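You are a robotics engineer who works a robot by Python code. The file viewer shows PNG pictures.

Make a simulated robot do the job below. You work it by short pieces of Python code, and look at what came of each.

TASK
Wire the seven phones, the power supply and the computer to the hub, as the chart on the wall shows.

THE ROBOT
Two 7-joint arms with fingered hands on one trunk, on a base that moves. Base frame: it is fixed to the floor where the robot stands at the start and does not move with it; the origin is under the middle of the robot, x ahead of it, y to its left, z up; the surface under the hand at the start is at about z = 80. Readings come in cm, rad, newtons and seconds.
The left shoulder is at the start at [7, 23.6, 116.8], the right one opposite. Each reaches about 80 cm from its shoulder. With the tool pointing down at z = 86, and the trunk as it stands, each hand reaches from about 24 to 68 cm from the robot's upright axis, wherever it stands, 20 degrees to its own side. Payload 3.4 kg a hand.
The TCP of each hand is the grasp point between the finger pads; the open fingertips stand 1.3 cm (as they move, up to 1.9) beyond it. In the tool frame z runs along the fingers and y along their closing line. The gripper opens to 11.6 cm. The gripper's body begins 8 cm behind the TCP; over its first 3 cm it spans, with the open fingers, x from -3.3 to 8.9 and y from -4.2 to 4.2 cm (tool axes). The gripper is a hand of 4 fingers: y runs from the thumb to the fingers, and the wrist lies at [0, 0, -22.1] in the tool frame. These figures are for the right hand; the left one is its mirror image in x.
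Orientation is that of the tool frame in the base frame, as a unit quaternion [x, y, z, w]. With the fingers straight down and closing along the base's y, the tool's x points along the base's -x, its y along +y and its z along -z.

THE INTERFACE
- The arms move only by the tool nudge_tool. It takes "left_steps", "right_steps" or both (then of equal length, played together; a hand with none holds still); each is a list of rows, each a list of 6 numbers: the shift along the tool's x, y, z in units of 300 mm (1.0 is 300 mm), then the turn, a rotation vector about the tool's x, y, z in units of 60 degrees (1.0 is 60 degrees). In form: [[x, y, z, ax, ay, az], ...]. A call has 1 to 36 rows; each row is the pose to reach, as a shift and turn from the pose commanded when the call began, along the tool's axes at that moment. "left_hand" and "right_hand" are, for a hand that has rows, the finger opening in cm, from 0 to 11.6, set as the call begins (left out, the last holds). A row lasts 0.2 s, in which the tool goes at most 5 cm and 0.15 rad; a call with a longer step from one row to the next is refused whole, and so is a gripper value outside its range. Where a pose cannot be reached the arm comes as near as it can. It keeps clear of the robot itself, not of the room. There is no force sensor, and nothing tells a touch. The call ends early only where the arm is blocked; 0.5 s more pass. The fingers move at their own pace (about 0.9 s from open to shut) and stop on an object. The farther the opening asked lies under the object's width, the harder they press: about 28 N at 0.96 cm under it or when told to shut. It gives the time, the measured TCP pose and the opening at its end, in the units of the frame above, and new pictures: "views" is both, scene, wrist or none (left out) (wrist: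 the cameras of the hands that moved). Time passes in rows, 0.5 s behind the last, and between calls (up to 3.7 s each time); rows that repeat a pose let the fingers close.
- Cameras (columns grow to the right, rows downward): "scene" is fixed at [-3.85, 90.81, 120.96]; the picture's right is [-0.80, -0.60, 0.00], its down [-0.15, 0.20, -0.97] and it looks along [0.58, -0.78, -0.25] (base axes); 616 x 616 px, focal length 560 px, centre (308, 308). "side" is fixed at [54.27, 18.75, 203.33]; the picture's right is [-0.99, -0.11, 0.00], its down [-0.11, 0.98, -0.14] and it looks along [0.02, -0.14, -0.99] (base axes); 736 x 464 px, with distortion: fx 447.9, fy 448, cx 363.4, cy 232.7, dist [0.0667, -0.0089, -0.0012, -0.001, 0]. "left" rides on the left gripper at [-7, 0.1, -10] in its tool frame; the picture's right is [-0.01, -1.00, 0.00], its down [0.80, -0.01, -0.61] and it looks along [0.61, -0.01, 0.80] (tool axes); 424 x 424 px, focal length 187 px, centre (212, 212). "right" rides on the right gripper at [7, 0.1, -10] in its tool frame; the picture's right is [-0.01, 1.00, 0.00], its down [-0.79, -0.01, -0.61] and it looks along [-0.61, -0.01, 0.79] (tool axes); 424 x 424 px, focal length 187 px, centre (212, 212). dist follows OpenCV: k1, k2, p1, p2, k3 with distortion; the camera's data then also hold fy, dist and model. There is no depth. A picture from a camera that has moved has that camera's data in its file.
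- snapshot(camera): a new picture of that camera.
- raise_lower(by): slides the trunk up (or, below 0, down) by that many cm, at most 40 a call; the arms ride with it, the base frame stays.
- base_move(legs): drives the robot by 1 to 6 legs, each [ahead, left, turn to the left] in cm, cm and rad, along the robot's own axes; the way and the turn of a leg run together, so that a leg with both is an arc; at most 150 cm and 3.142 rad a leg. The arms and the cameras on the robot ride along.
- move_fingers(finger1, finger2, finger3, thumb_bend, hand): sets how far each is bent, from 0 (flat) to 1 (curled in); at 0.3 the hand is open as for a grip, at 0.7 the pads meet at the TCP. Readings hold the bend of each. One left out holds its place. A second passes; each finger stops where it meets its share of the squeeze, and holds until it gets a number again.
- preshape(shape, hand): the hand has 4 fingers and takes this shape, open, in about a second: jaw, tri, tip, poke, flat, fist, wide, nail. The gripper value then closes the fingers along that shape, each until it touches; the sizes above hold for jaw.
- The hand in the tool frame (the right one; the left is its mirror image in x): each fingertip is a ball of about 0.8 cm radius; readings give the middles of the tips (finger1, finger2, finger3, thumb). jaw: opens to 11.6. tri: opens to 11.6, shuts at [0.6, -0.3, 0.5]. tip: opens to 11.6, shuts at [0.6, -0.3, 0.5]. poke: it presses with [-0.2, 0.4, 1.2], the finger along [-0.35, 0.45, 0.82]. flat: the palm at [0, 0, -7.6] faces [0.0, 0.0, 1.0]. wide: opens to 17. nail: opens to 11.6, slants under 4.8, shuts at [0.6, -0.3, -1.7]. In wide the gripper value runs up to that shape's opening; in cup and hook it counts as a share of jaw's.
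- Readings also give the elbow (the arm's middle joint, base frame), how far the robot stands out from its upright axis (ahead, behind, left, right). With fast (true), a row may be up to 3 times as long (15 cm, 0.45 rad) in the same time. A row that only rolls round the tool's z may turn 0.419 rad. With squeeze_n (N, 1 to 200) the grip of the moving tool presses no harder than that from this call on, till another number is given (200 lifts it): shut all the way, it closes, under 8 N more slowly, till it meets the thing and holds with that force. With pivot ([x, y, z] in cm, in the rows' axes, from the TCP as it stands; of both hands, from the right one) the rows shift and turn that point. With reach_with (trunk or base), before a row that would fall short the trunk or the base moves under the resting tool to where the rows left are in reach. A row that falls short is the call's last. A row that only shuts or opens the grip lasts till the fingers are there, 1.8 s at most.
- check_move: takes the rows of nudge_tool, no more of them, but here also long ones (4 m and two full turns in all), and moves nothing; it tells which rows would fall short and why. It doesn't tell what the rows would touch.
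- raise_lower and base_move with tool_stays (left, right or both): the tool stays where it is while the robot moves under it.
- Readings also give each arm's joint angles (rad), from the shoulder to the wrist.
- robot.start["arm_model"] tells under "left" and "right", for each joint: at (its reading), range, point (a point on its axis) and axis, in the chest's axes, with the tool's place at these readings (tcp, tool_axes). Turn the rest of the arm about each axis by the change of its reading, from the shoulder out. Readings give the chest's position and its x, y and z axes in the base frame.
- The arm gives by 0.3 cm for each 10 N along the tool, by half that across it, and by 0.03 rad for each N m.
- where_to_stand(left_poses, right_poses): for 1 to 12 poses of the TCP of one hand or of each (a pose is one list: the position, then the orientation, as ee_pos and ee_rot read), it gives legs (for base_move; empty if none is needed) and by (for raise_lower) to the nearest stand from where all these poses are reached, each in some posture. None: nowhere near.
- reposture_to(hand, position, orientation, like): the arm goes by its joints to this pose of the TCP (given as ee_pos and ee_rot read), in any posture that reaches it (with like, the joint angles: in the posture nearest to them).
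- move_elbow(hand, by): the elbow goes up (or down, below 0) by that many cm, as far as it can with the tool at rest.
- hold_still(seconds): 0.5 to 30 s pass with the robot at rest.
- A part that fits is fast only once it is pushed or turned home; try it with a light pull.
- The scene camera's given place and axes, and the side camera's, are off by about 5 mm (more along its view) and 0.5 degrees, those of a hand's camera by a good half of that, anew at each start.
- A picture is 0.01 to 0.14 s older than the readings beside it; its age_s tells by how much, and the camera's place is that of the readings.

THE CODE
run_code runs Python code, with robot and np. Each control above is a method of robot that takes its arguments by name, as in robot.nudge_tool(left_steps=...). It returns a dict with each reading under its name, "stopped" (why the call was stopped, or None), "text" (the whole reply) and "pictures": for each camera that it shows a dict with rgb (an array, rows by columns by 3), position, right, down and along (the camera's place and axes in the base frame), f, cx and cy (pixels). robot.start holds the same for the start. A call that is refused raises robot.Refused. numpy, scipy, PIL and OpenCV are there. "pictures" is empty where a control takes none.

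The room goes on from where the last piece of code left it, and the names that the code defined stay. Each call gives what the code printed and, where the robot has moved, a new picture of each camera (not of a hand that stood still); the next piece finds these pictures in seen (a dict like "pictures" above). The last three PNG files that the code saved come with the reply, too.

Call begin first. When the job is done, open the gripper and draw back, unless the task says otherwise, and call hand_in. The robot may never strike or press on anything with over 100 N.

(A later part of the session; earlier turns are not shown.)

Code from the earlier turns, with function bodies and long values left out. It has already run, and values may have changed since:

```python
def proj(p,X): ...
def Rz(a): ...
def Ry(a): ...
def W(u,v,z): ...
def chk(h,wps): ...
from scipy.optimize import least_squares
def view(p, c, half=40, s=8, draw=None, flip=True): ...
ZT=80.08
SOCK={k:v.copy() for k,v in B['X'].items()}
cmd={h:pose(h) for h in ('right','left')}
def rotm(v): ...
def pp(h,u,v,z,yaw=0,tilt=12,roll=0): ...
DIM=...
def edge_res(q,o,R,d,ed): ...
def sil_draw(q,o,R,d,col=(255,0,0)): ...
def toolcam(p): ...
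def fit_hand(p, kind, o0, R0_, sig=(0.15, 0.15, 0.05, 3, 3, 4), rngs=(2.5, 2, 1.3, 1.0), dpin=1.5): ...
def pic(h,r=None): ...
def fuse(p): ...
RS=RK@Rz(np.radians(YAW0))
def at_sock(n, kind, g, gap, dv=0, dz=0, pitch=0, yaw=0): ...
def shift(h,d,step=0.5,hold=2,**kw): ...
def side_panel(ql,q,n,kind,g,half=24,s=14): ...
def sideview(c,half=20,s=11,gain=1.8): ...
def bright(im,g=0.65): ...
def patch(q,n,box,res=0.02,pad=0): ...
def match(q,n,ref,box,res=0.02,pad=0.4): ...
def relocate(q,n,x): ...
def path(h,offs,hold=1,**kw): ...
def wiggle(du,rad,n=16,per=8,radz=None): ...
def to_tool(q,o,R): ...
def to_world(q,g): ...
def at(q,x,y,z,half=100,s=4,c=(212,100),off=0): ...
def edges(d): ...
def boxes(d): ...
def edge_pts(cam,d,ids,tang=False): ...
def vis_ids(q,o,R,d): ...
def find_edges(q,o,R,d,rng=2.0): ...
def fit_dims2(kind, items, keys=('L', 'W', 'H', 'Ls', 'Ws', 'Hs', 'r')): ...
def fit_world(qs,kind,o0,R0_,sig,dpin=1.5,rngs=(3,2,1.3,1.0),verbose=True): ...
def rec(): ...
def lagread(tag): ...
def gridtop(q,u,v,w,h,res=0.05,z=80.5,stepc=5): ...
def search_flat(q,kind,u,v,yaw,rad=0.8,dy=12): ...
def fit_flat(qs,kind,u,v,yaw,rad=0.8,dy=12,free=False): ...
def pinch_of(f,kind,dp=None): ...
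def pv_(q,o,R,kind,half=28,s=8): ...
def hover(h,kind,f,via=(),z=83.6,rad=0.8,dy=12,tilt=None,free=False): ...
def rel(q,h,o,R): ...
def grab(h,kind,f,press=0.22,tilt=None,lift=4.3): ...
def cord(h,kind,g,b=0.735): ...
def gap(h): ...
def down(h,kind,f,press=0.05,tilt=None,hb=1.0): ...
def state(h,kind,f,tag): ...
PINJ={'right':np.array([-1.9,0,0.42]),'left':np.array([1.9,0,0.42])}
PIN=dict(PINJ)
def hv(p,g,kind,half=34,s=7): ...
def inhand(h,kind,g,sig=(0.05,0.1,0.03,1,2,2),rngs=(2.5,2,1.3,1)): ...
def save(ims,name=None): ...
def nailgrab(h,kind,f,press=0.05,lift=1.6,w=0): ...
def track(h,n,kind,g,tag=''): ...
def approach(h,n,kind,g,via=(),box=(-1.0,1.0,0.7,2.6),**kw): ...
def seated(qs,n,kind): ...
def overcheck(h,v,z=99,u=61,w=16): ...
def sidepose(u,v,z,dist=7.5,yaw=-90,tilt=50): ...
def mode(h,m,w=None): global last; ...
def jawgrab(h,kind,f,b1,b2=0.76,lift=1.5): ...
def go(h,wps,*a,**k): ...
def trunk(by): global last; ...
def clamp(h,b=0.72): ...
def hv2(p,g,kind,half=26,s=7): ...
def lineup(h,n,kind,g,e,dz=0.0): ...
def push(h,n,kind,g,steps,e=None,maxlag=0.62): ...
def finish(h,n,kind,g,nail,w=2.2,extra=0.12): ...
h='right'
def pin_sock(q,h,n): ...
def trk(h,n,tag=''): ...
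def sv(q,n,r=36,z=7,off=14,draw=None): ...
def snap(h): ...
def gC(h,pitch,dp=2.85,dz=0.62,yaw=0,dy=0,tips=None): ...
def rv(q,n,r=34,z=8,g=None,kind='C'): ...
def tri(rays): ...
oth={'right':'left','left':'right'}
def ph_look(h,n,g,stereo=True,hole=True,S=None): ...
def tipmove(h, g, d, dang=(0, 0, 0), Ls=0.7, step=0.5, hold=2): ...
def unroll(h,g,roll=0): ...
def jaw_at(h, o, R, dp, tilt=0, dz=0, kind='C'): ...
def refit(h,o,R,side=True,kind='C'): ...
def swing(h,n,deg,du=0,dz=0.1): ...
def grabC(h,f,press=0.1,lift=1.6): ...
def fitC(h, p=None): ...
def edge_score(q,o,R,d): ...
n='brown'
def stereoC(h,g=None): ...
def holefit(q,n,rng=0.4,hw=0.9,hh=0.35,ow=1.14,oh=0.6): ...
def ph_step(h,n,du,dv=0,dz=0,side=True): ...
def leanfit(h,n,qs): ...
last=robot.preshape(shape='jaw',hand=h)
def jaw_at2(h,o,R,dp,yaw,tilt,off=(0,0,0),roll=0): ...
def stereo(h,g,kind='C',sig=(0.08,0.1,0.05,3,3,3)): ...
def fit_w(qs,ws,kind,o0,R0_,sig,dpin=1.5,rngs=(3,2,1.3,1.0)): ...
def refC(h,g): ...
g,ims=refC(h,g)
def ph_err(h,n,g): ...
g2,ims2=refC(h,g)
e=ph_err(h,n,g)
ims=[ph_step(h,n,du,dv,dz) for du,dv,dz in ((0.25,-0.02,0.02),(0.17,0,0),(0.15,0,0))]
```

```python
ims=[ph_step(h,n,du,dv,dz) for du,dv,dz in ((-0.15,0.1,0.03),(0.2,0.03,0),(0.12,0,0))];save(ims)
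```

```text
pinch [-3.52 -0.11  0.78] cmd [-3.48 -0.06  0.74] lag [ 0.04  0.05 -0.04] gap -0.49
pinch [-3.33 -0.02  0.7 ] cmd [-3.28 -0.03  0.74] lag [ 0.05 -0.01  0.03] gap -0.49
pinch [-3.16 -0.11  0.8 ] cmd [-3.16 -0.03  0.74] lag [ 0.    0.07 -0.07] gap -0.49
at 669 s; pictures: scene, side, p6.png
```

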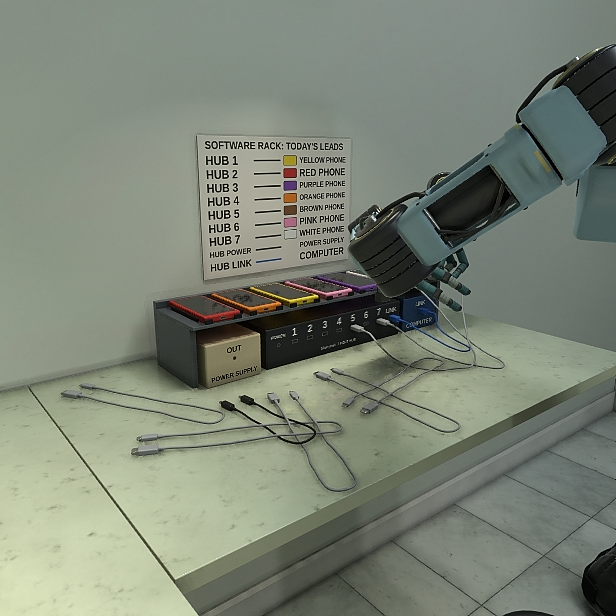

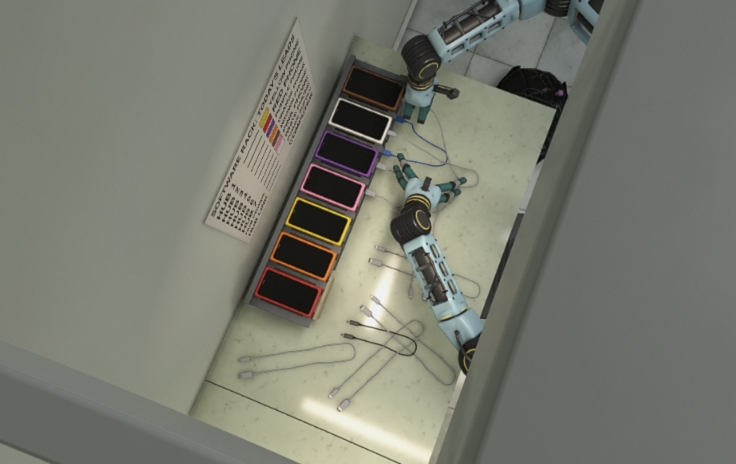

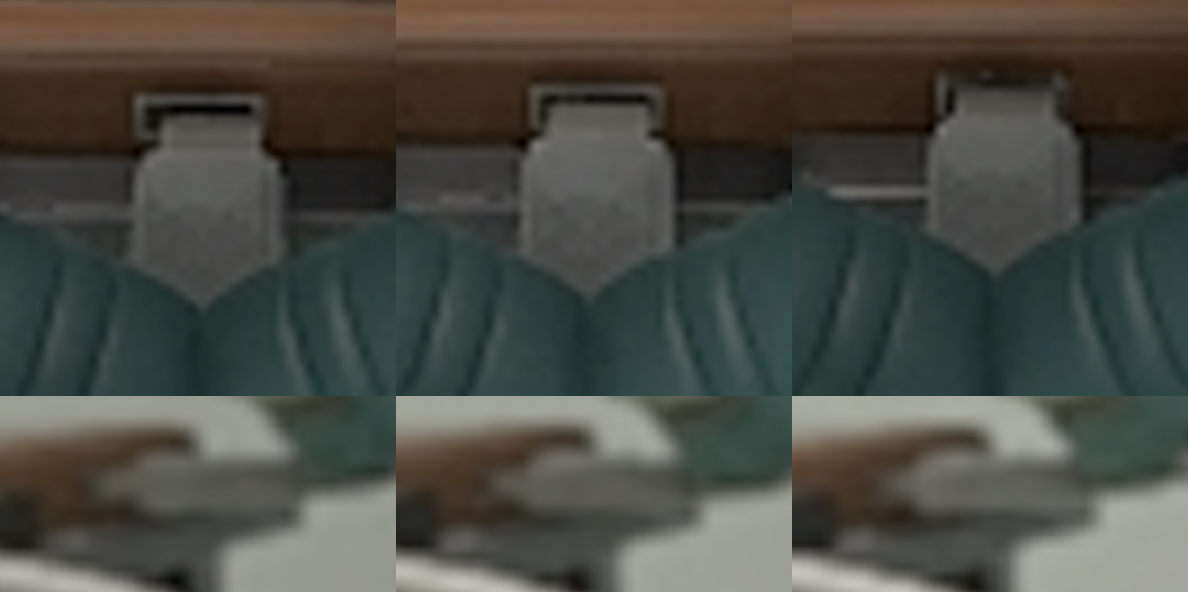

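```python
ims=[ph_step(h,n,du,dv,dz) for du,dv,dz in ((0.1,0.0,0.0),(0.1,0,0))];save(ims)
```

```text
pinch [-3.12 -0.12  0.81] cmd [-3.06 -0.03  0.74] lag [ 0.06  0.08 -0.08] gap -0.49
pinch [-3.1  -0.09  0.81] cmd [-2.96 -0.03  0.74] lag [ 0.14  0.06 -0.07] gap -0.35
at 671 s; pictures: scene, side, p0.png
```

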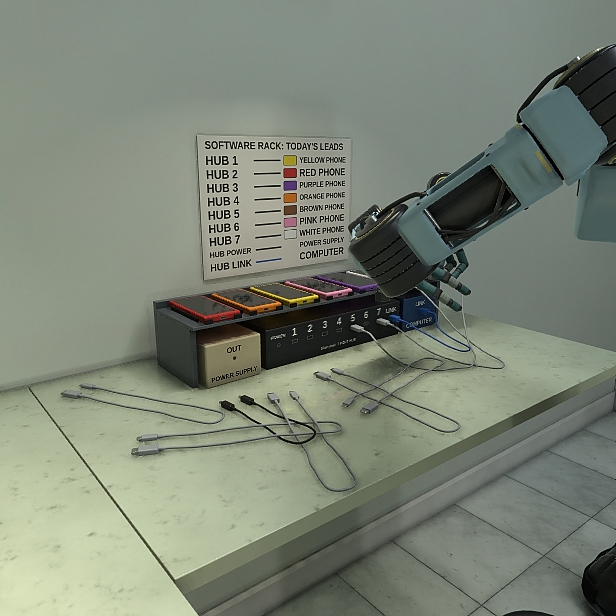

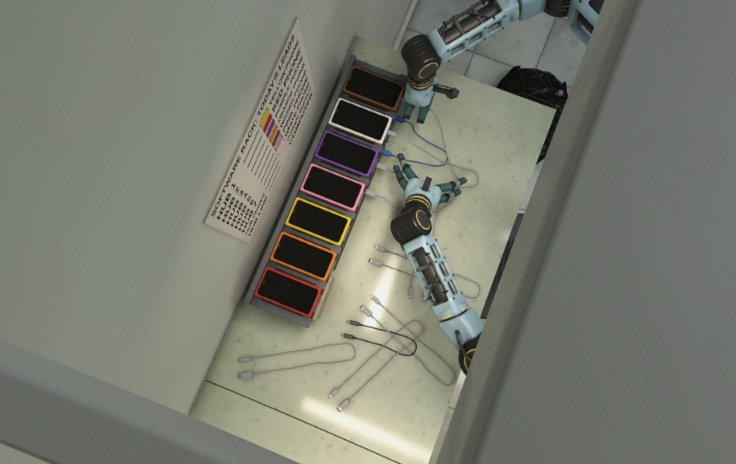

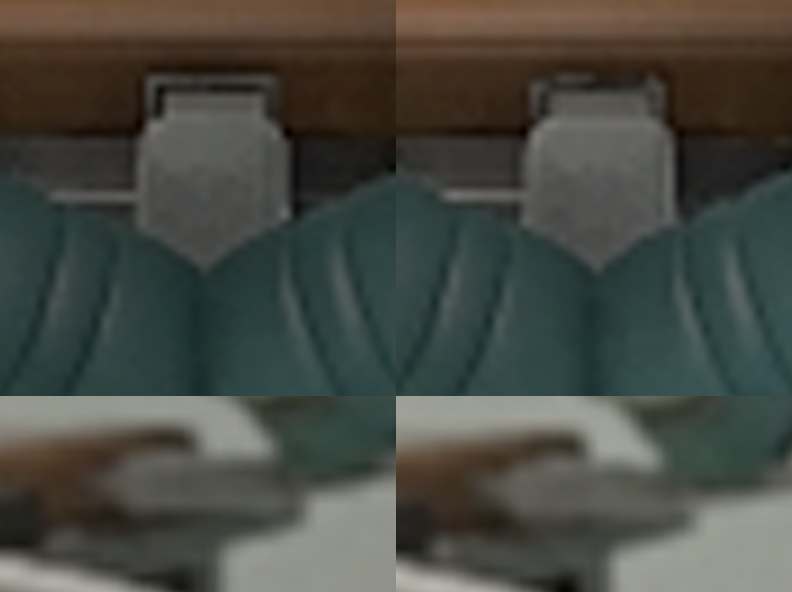

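```python
swing(h,n,-8,-0.05)
shift(h,[0,0,0],w=2.4,hold=6)
shift(h,[-0.3,0,1.5],step=0.8)
p=pic(h);q=fuse(p);q2=fuse(snap('left'))
o,R,ims=leanfit(h,n,[q,q2]);save(ims)
```

```text
(15, -5, 0, 0.55, 0)
fit: shift [ 0.306 -0.007 -0.085] roll,pitch,yaw [-2.   4.3 -2.4] n [53, 52] med px 0.18
tip [ 0.46 -0.05  0.13] roll,pitch,yaw [-1.4 10.8 -7.5]
at 675 s; pictures: scene, right, side, p1.png
```

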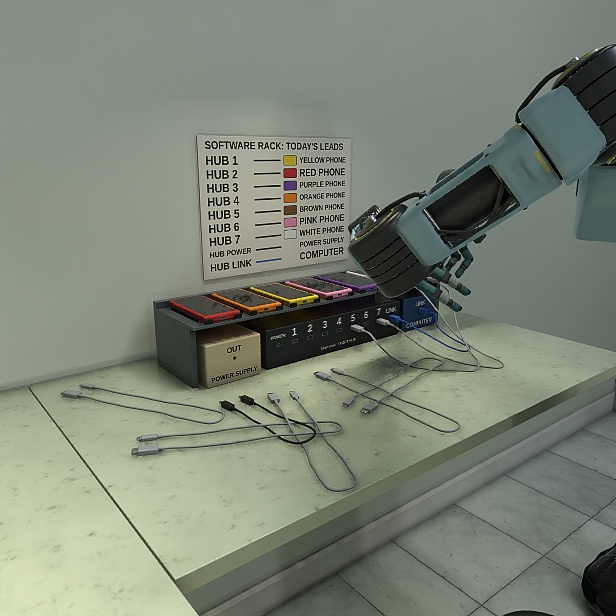

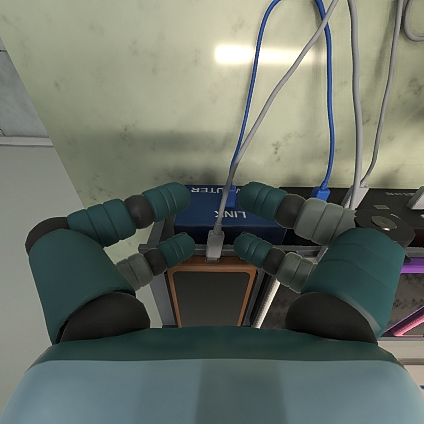

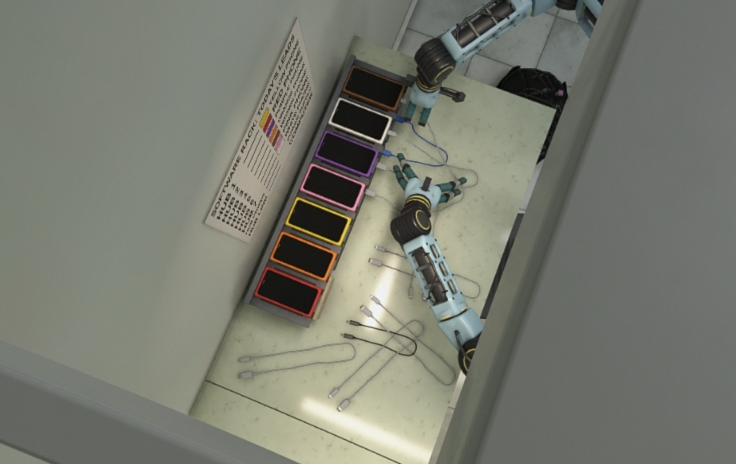

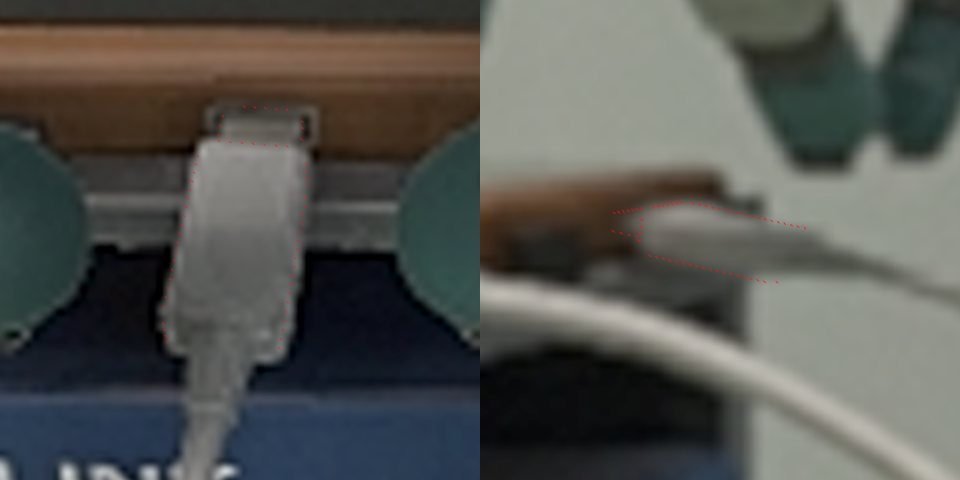

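```python
def regripC(h,n,o,R,side=True,dp=1.6):
    Rr=RS.T@R;yaw=np.degrees(np.arctan2(Rr[1,0],Rr[0,0]));pit=np.degrees(np.arcsin(Rr[2,0]));tl=max(0,pit-12)
    shift(h,[-0.5,0,2.5],step=1)
    robot.preshape(shape='jaw',hand=h);PIN[h]=PINJ[h];shift(h,[0,0,0],w=2.3,squeeze_n=6,hold=5)
    go(h,[jaw_at2(h,o,R,dp,yaw*0.6,tl,(-0.3,0,2.5)),jaw_at2(h,o,R,dp,yaw*0.6,tl,(-0.1,0,0.9))],step=0.8,astep=0.07,quiet=True)
    p=pic(h);q=fuse(p);g=fit_hand(p,'C',*to_tool(q,o,R),sig=(0.06,0.12,0.02,0.5,0.5,2),dpin=-0.5);t=p['tips'];e=g[1].T@((t[1]+t[2])/2-g[0]);print(' pinch in plug',e.round(2));ims=[hv(p,g,'C')]
    o,R=to_world(q,g);shift(h,RS.T@(R@(np.array([-dp,0,-0.04])-e)),step=0.4)
    p=pic(h);q=fuse(p);g=fit_hand(p,'C',*to_tool(q,o,R),sig=(0.06,0.12,0.02,0.5,0.5,2),dpin=-0.5);t=p['tips'];e=g[1].T@((t[1]+t[2])/2-g[0]);print(' pinch in plug',e.round(2));ims.append(hv(p,g,'C'))
    return g,e,ims
g,e,ims=regripC(h,n,o,R);save(ims)
```

```text
in hand: shift [-0.097 -0.028  0.01 ] roll,pitch,yaw [-1.5  0.2 -0.9] n 55 med px 0.31
 pinch in plug [-1.48  0.02  0.77]
in hand: shift [-0.128 -0.021  0.012] roll,pitch,yaw [-1.7  0.2  1.5] n 61 med px 0.31
 pinch in plug [-1.53  0.03 -0.05]
at 683 s; pictures: scene, right, side, p2.png
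```

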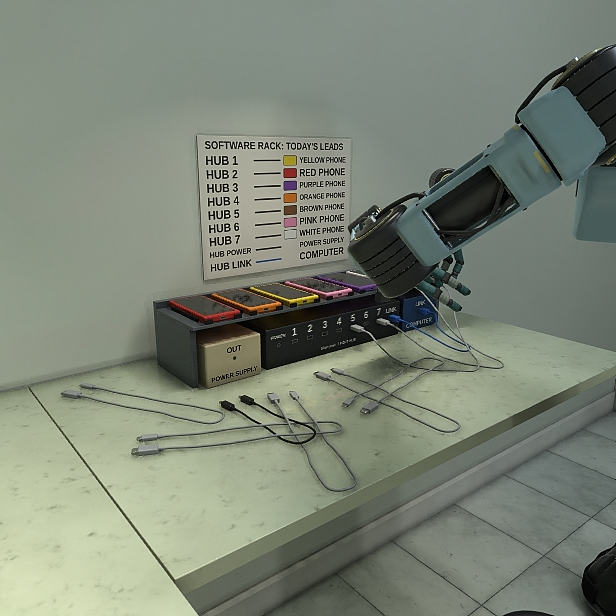

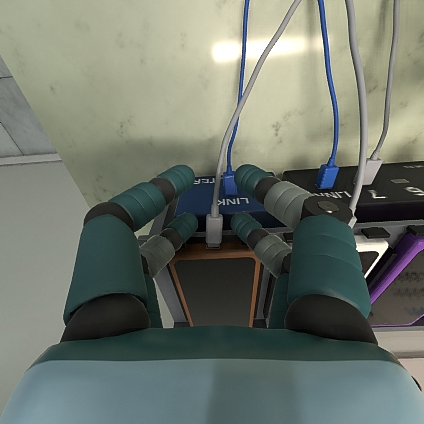

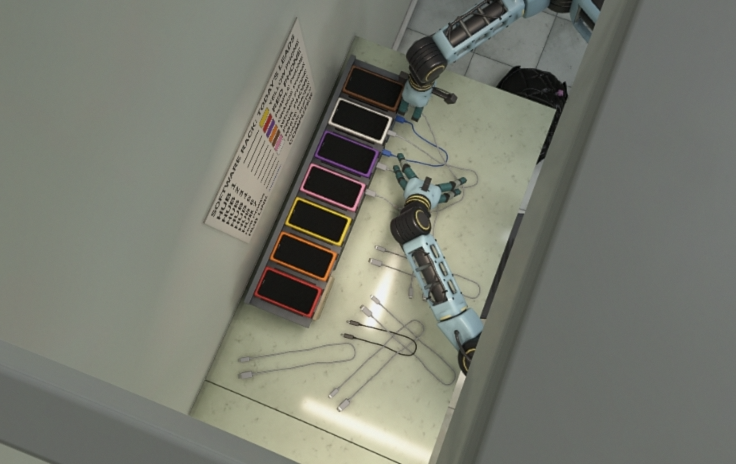

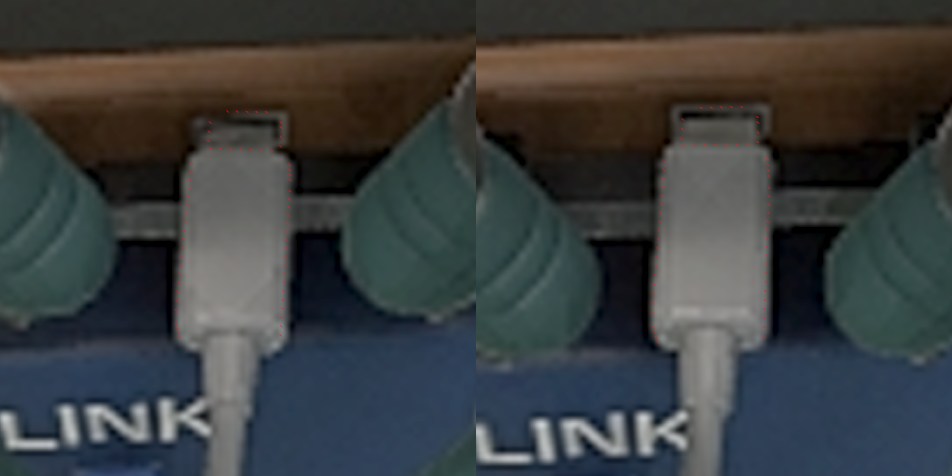

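```python
def closeC(h):
    shift(h,[0,0,0],w=0,squeeze_n=6,hold=7);shift(h,[0,0,0],w=0,squeeze_n=200,hold=4);t=pic(h)['tips'];print(' gaps',round(t[1,1]-t[2,1]-1.6,2),round(t[0,1]-t[3,1]-1.6,2))
def level(h,n,g,du=0.05,k=0.9):
    t,Rt=cmd[h];o,R=to_world({'tcp':cmd[h]},g);Rr=RS.T@R;yaw=np.arctan2(Rr[1,0],Rr[0,0]);pit=np.arcsin(Rr[2,0]);c=o+R[:,0]*0.5
    Q=RS@Ry(pit*k)@Rz(-yaw*k)@RS.T;print(' levelling',np.degrees([pit,yaw]).round(1))
    return go(h,(c+Q@(t-c)+RS[:,0]*du,Q@Rt),step=0.4,astep=0.04,hold=1,blend=0,quiet=True)
closeC(h);level(h,n,g)
ims=[ph_step(h,n,du,0,0,False) for du in (0.0,0.2,0.2,0.15)];save(ims)
```

```text
gaps 0.39 -0.81
 levelling [10.3 -7.1]
pinch [-1.98 -0.03  0.2 ] cmd [-1.84 -0.05  0.11] lag [ 0.15 -0.01 -0.07] gap 0.39
pinch [-1.92 -0.04  0.2 ] cmd [-1.64 -0.05  0.11] lag [ 0.28 -0.01 -0.08] gap 0.39
pinch [-1.72 -0.05  0.08] cmd [-1.44 -0.05  0.11] lag [0.28 0.01 0.02] gap 0.39
pinch [-1.7  -0.21  0.07] cmd [-1.29 -0.05  0.11] lag [0.4  0.16 0.04] gap 0.39
at 690 s; pictures: scene, right, side, p3.png
```

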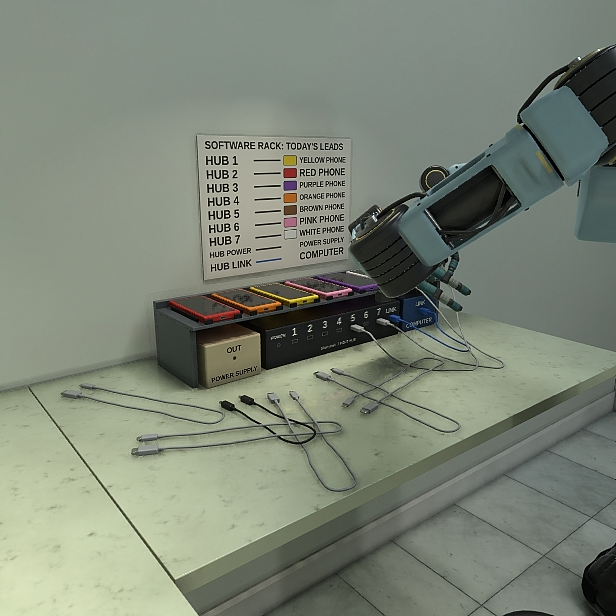

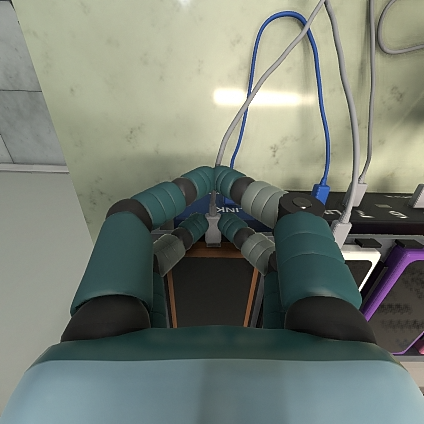

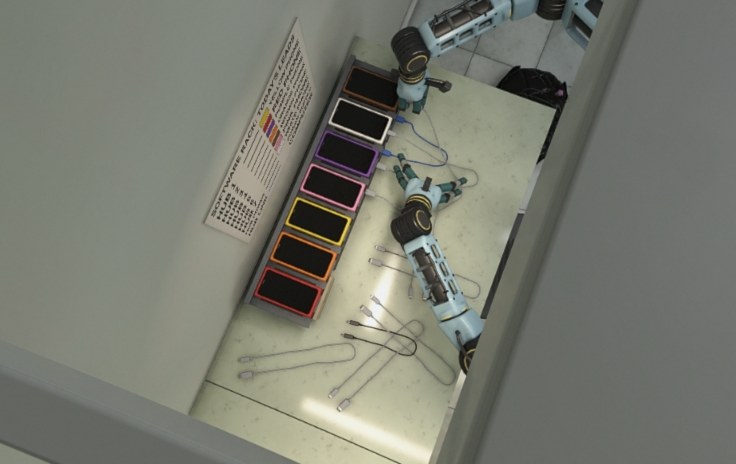

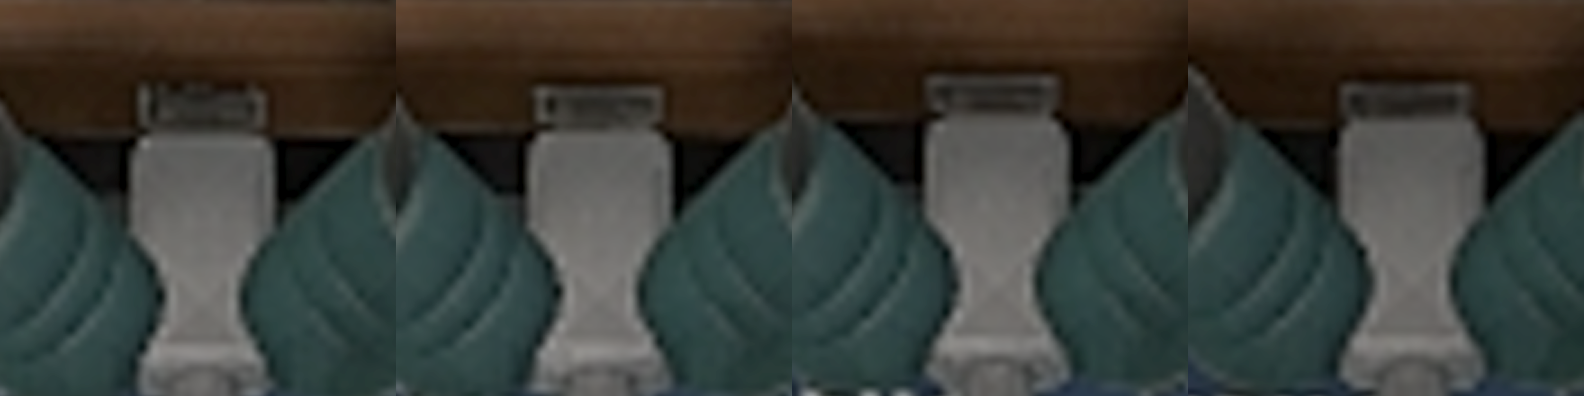

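```python
ims=[ph_step(h,n,du,0,0,False) for du in (0.14,0.12,0.1)];save(ims)
```

```text
pinch [-1.43 -0.15  0.15] cmd [-1.15 -0.05  0.11] lag [ 0.28  0.1  -0.04] gap 0.39
pinch [-1.44 -0.14  0.15] cmd [-1.03 -0.05  0.11] lag [ 0.4   0.09 -0.04] gap 0.39
pinch [-1.41 -0.14  0.17] cmd [-0.93 -0.05  0.11] lag [ 0.48  0.09 -0.06] gap 0.39
at 692 s; pictures: scene, right, side, p4.png
```

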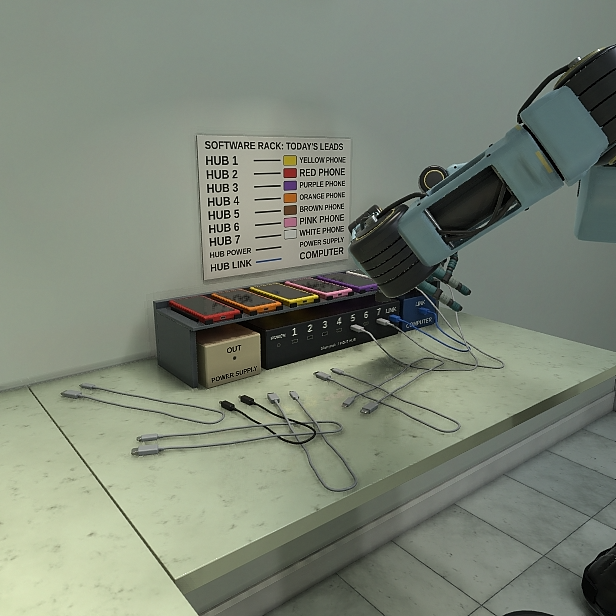

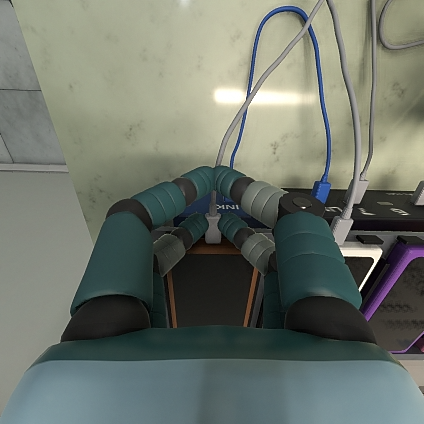

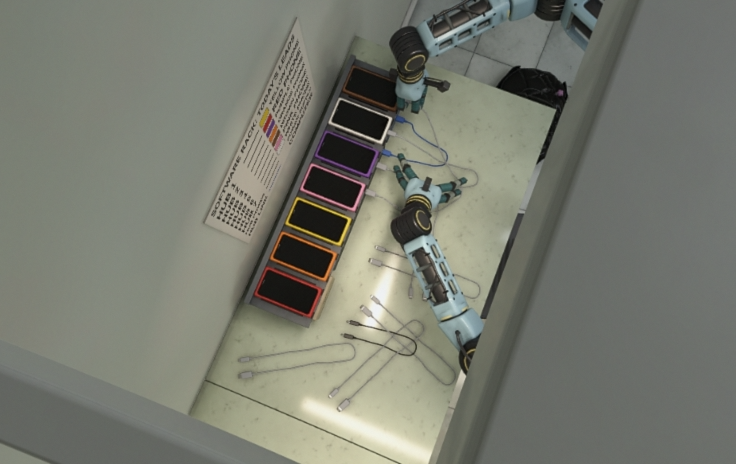

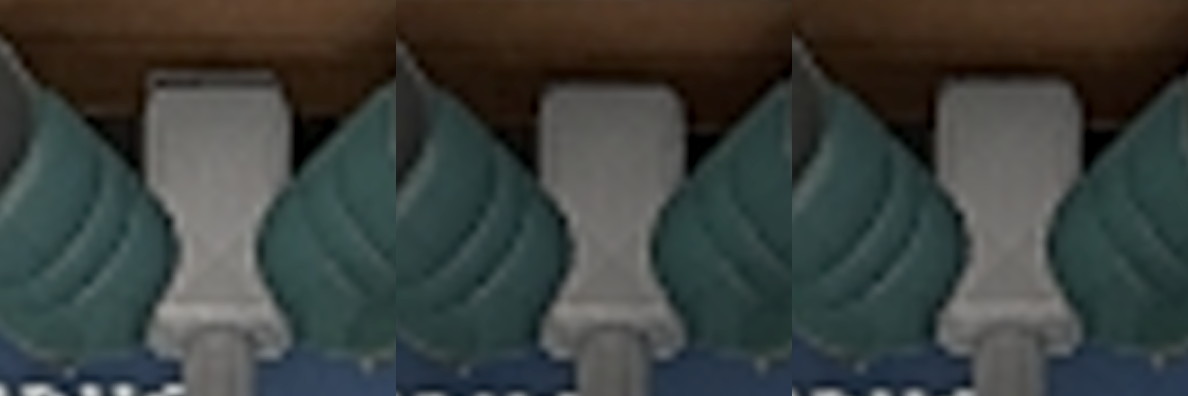

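```python
def finC(h,n):
    q=fuse(pic(h));lag=(RS.T@(cmd[h][0]-q['tcp'][0]))[0]
    ims=[ph_step(h,n,-lag-0.2,0,0,False)]
    shift(h,[0.2,0,0],hold=0);shift(h,[0,0,0],w=2.8,hold=5)
    ims.append(ph_step(h,n,0,0,0,False))
    path(h,[(-0.1,0,0.8),(-0.3,0,1.7),(-0.5,0,2.8)])
    ims.append(ph_step(h,n,0,0,0,False));return ims
save(finC(h,n))
go('left',[pp('left',45,14,100,-90,40),pp('left',42,36,106,-40,10)],step=2.5,astep=0.12)
go(h,[pp(h,50,-12,100,0,0),pp(h,46,8,100,0,0)],step=2.5,w=9);q=fuse(pic(h));save([gridtop(q,40,12,44,36,0.05,ZT+0.3,4)])
```

```text
pinch [-1.6  -0.12  0.12] cmd [-1.61 -0.05  0.11] lag [-0.01  0.07 -0.01] gap 0.39
pinch [-1.36  0.    0.21] cmd [-1.41 -0.05  0.11] lag [-0.05 -0.05 -0.09] gap 2.86
pinch [-1.9  -0.06  2.97] cmd [-1.91 -0.05  2.91] lag [-0.01  0.01 -0.06] gap 2.86
left pinch [ 41.899  36.138 106.05 ] err [-0.105  0.133  0.046] deg [-0.27  0.08  0.18]
right pinch [45.717  8.088 99.936] err [-0.282  0.092 -0.06 ] deg [ 0.1   0.13 -0.14]
at 708 s; pictures: scene, right, left, side, p5.png, p6.png
```

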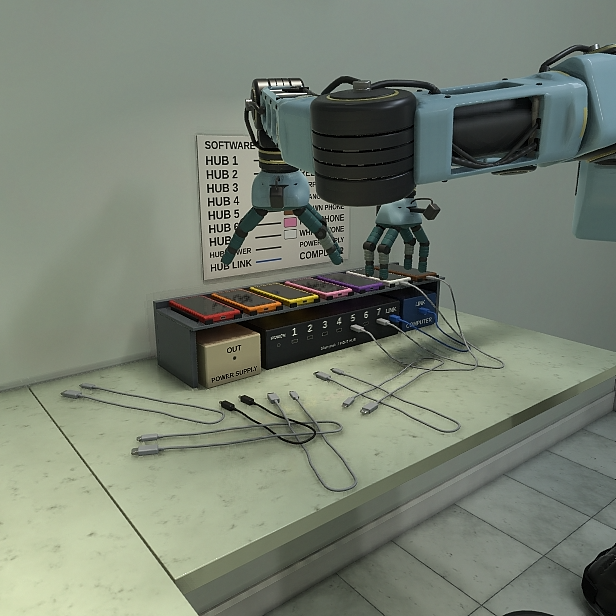

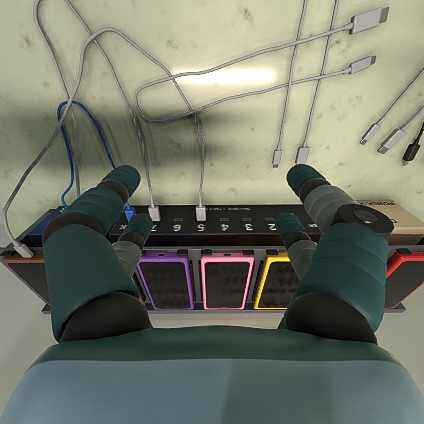

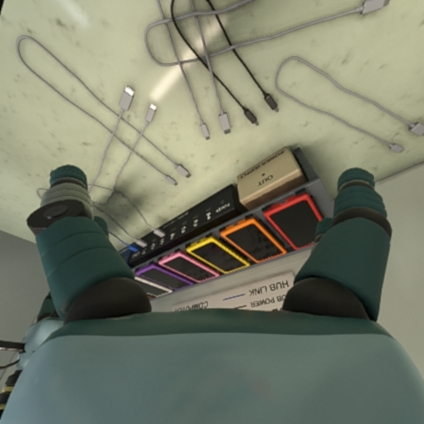

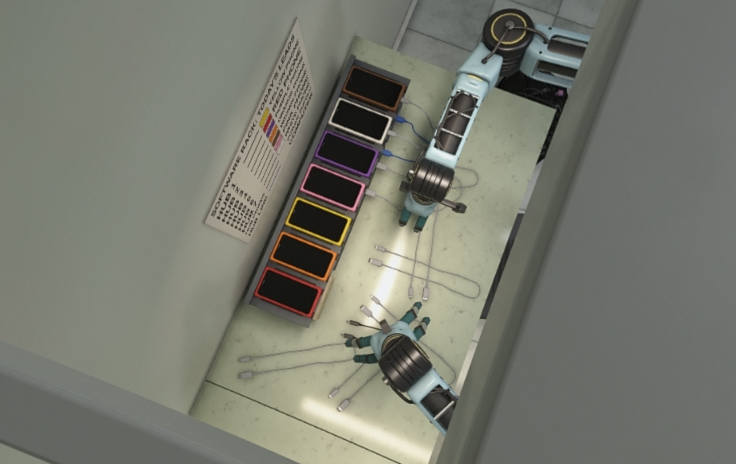

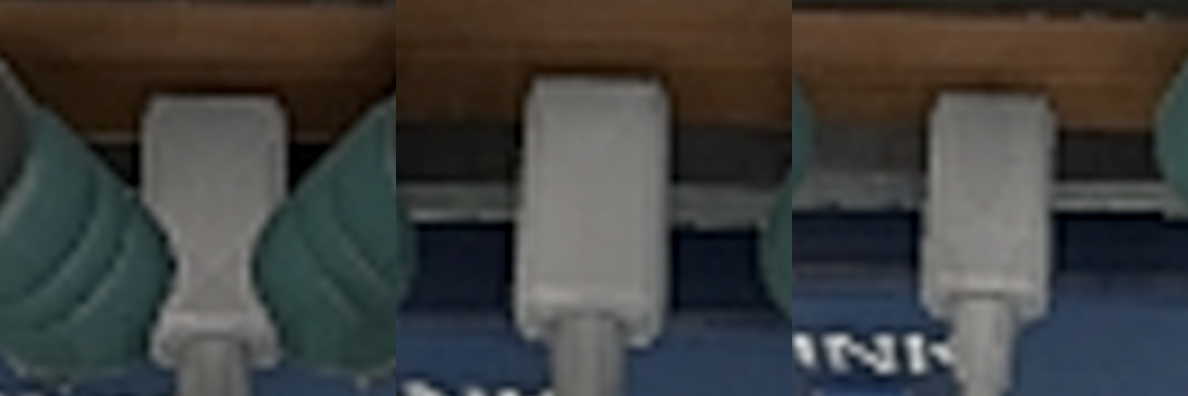

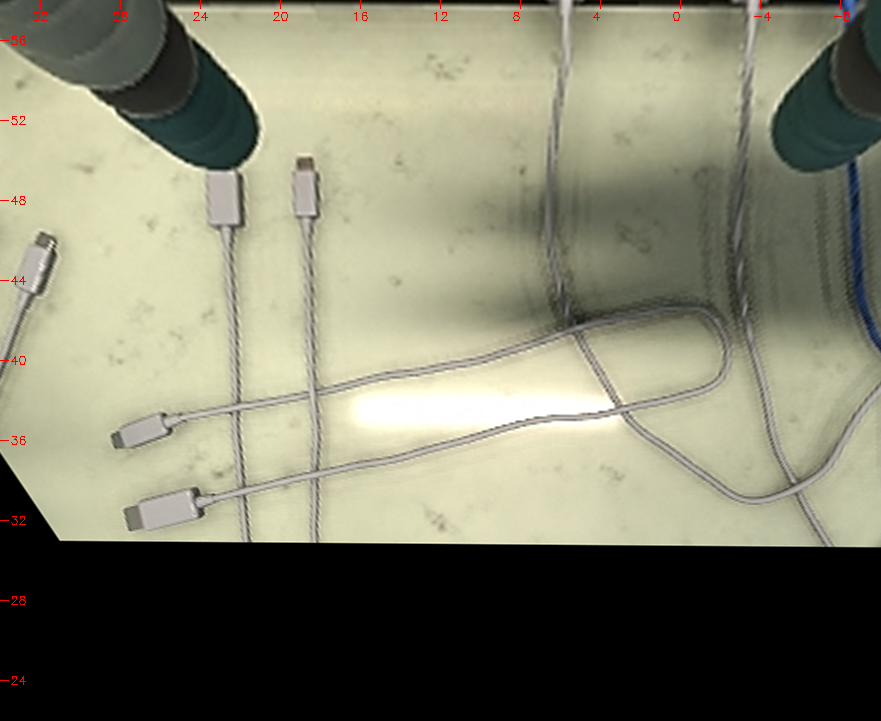

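```python
go('left',[pp('left',44,42,96,0,0)],step=2.5,astep=0.12);ql=fuse(pic('left'))
go(h,[pp(h,43,19,90,0,0)],step=2.5);q=fuse(pic(h))
save([gridtop(q,36,20,12,10,0.017,ZT+0.3,2)]);save([gridtop(ql,40,41,36,28,0.035,ZT+0.3,4)])
```

```text
left pinch [44.142 42.029 96.154] err [0.141 0.038 0.15 ] deg [ 0.02 -0.11 -0.27]
right pinch [43.019 19.128 89.826] err [ 0.02   0.133 -0.17 ] deg [-0.02  0.11 -0.14]
at 713 s; pictures: scene, right, left, side, p0.png, p1.png
```

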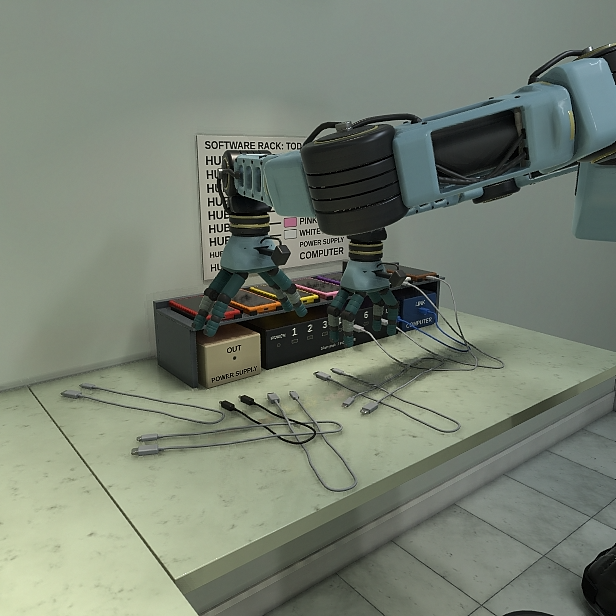

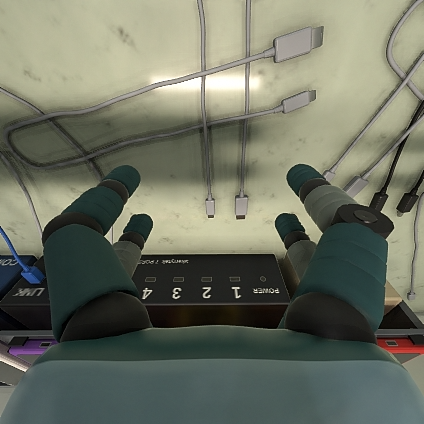

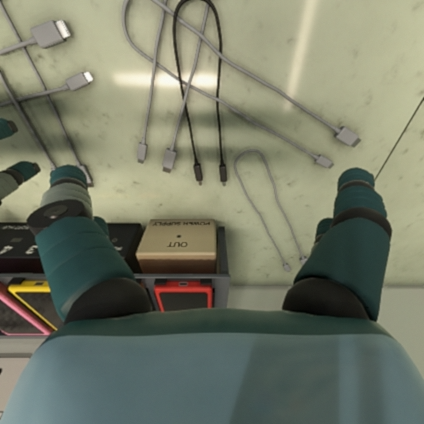

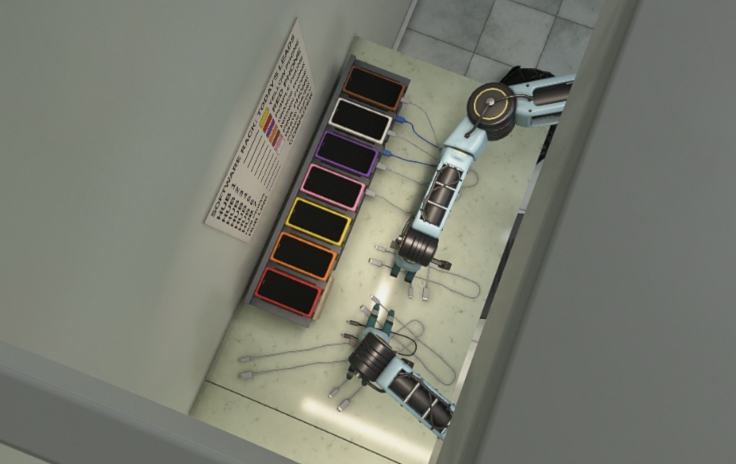

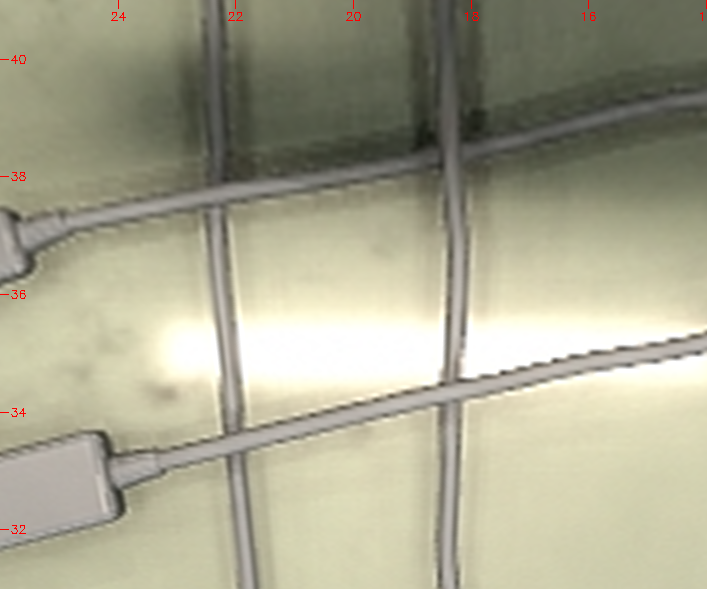

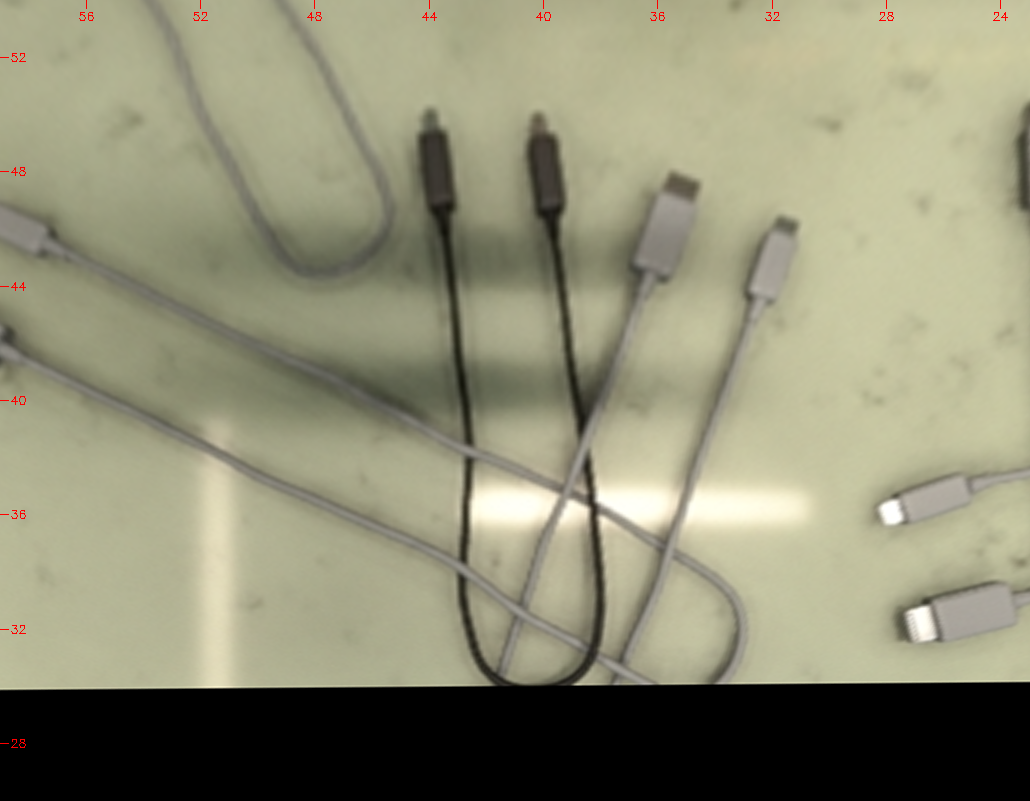

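```python
go('left',[pp('left',42,52,106,0,0)],step=2.5,astep=0.12)
f,(o,R)=fit_flat([q],'A',32.3,26.8,103,rad=0.6,dy=10);print(f)
print(chk(h,[pp(h,38,22,92,50,0),pp(h,*pinch_of(f,'A'),88,f[2],0),pp(h,*pinch_of(f,'A'),81,f[2],0)]))
print(last['right_joint angles']);print([ (j['range']) for j in robot.start['arm_model']['right']['joints']] if 'joints' in robot.start['arm_model']['right'] else robot.start['arm_model']['right'].keys())
```

```text
left pinch [ 42.074  51.886 105.911] err [ 0.074 -0.105 -0.09 ] deg [-0.11 -0.02 -0.27]
[ 32.336  26.708 104.474]
every row is in reach
right fingertips at the last pose, as now bent (base frame): [[33.1, 11.4, 81.0], [33.2, 15.2, 81.0], [43.7, 15.0, 81.1], [43.6, 11.2, 81.2]]
[1.239, 0.0, -1.593, 1.241, 1.262, -1.442, -0.033]
dict_keys(['at', 'range', 'point', 'axis', 'slides', 'tcp', 'tool_axes'])
at 715 s; pictures: scene, left, side
```

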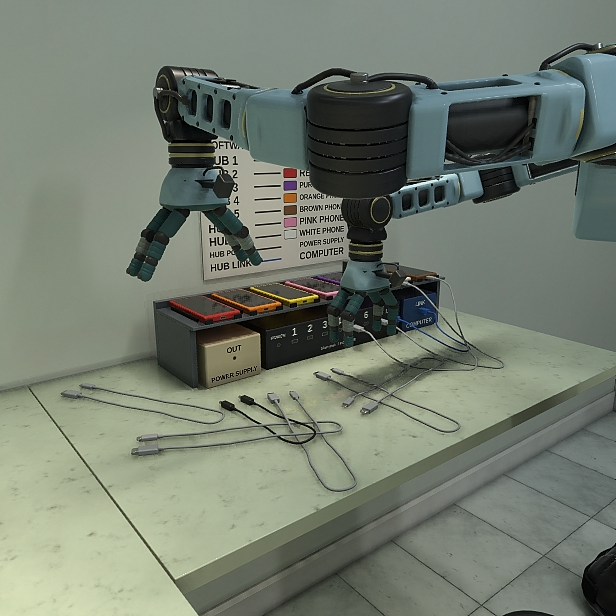

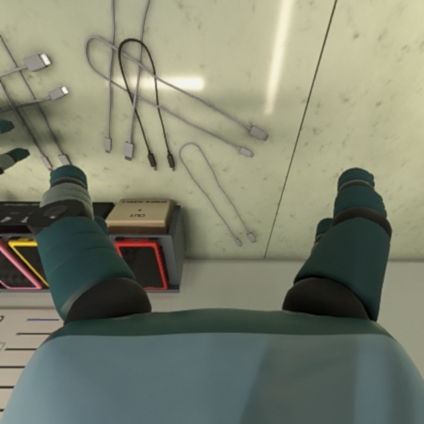

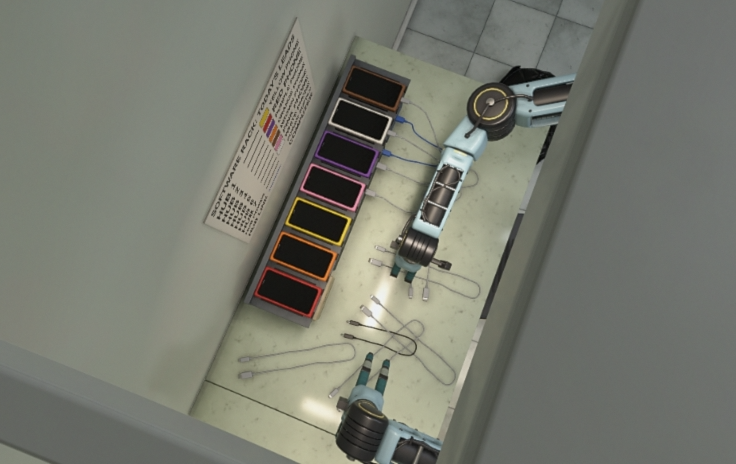

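```python
mode(h,'nail',2.4)
go(h,[pp(h,38,22,92,50,0),pp(h,*pinch_of(f,'A'),88,f[2],0)],step=2,astep=0.14)
f=hover(h,'A',f,z=83,tilt=0)
```

```text
right pinch [32.994 24.93  88.099] err [ 0.227 -0.091  0.11 ] deg [-0.31 -0.08  0.15]
right pinch [32.52  25.018 83.097] err [-0.243 -0.004  0.11 ] deg [-0.37 -0.18  0.15]
plug [ 32.4   25.92 106.28] moved [ 0.06 -0.79  1.8 ]
at 723 s; pictures: scene, right, side, p2.png
```

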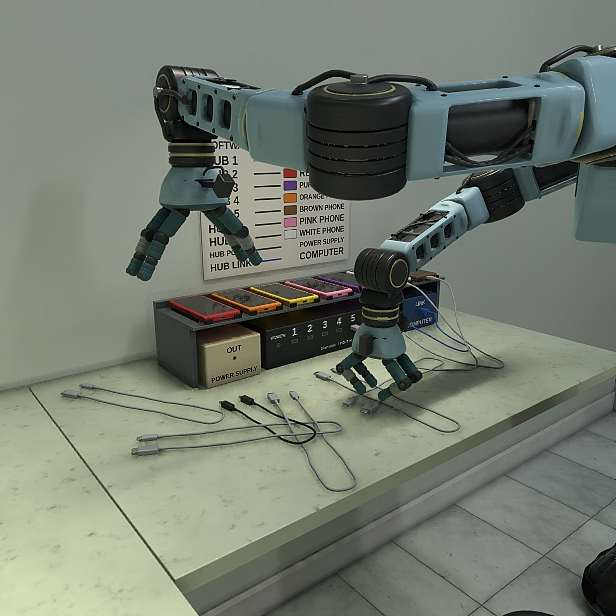

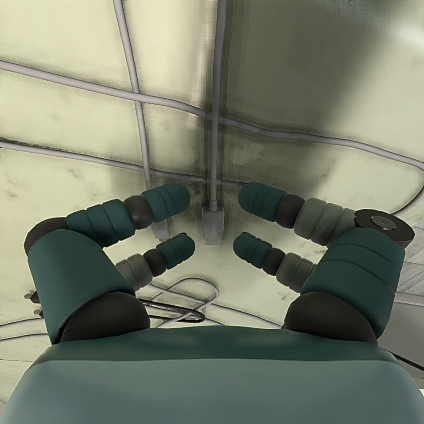

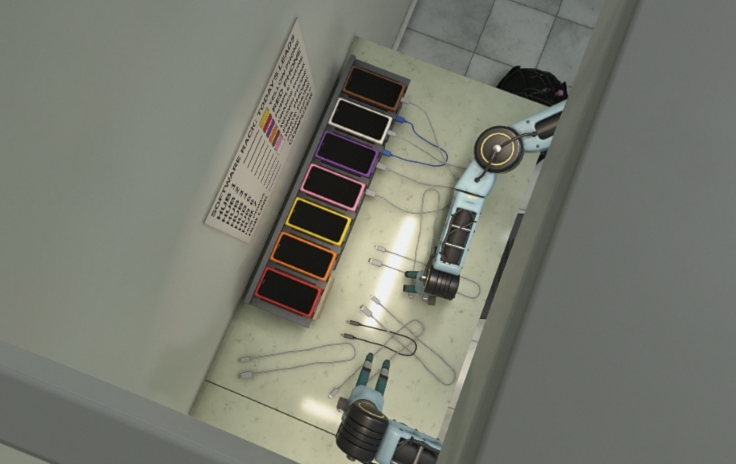

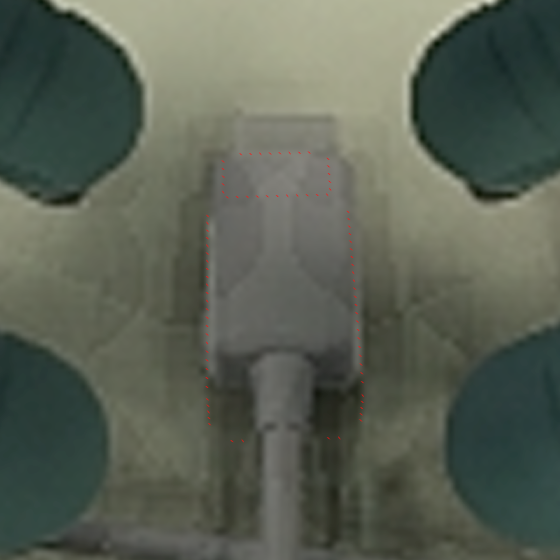

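```python
q=fuse(pic(h));f,(o,R)=fit_flat([q],'A',32.3,26.7,104.5,rad=0.2,dy=3);print(f);im0=pv_(q,o,R,'A',34,7)
g,ims=nailgrab(h,'A',f);save([im0]+ims)
```

```text
[ 32.311  26.56  103.174]
pinch in plug frame [-1.65 -0.08  1.35] yaw 103.4
down [-1.81 -0.03  0.47] read-cmd z 0.18
shut [ 1.39 -1.79 -1.47 -1.77] [ 0.13 -1.98 -1.58 -1.89]
in hand: shift [-0.042 -0.013  0.032] roll,pitch,yaw [0.5 2.6 3.4] n 55 med px 0.15
  pinch in plug [-1.78 -0.03  0.47] gaps 1.17 -0.01 pitch in hand 2.7
at 730 s; pictures: scene, right, side, p3.png
```

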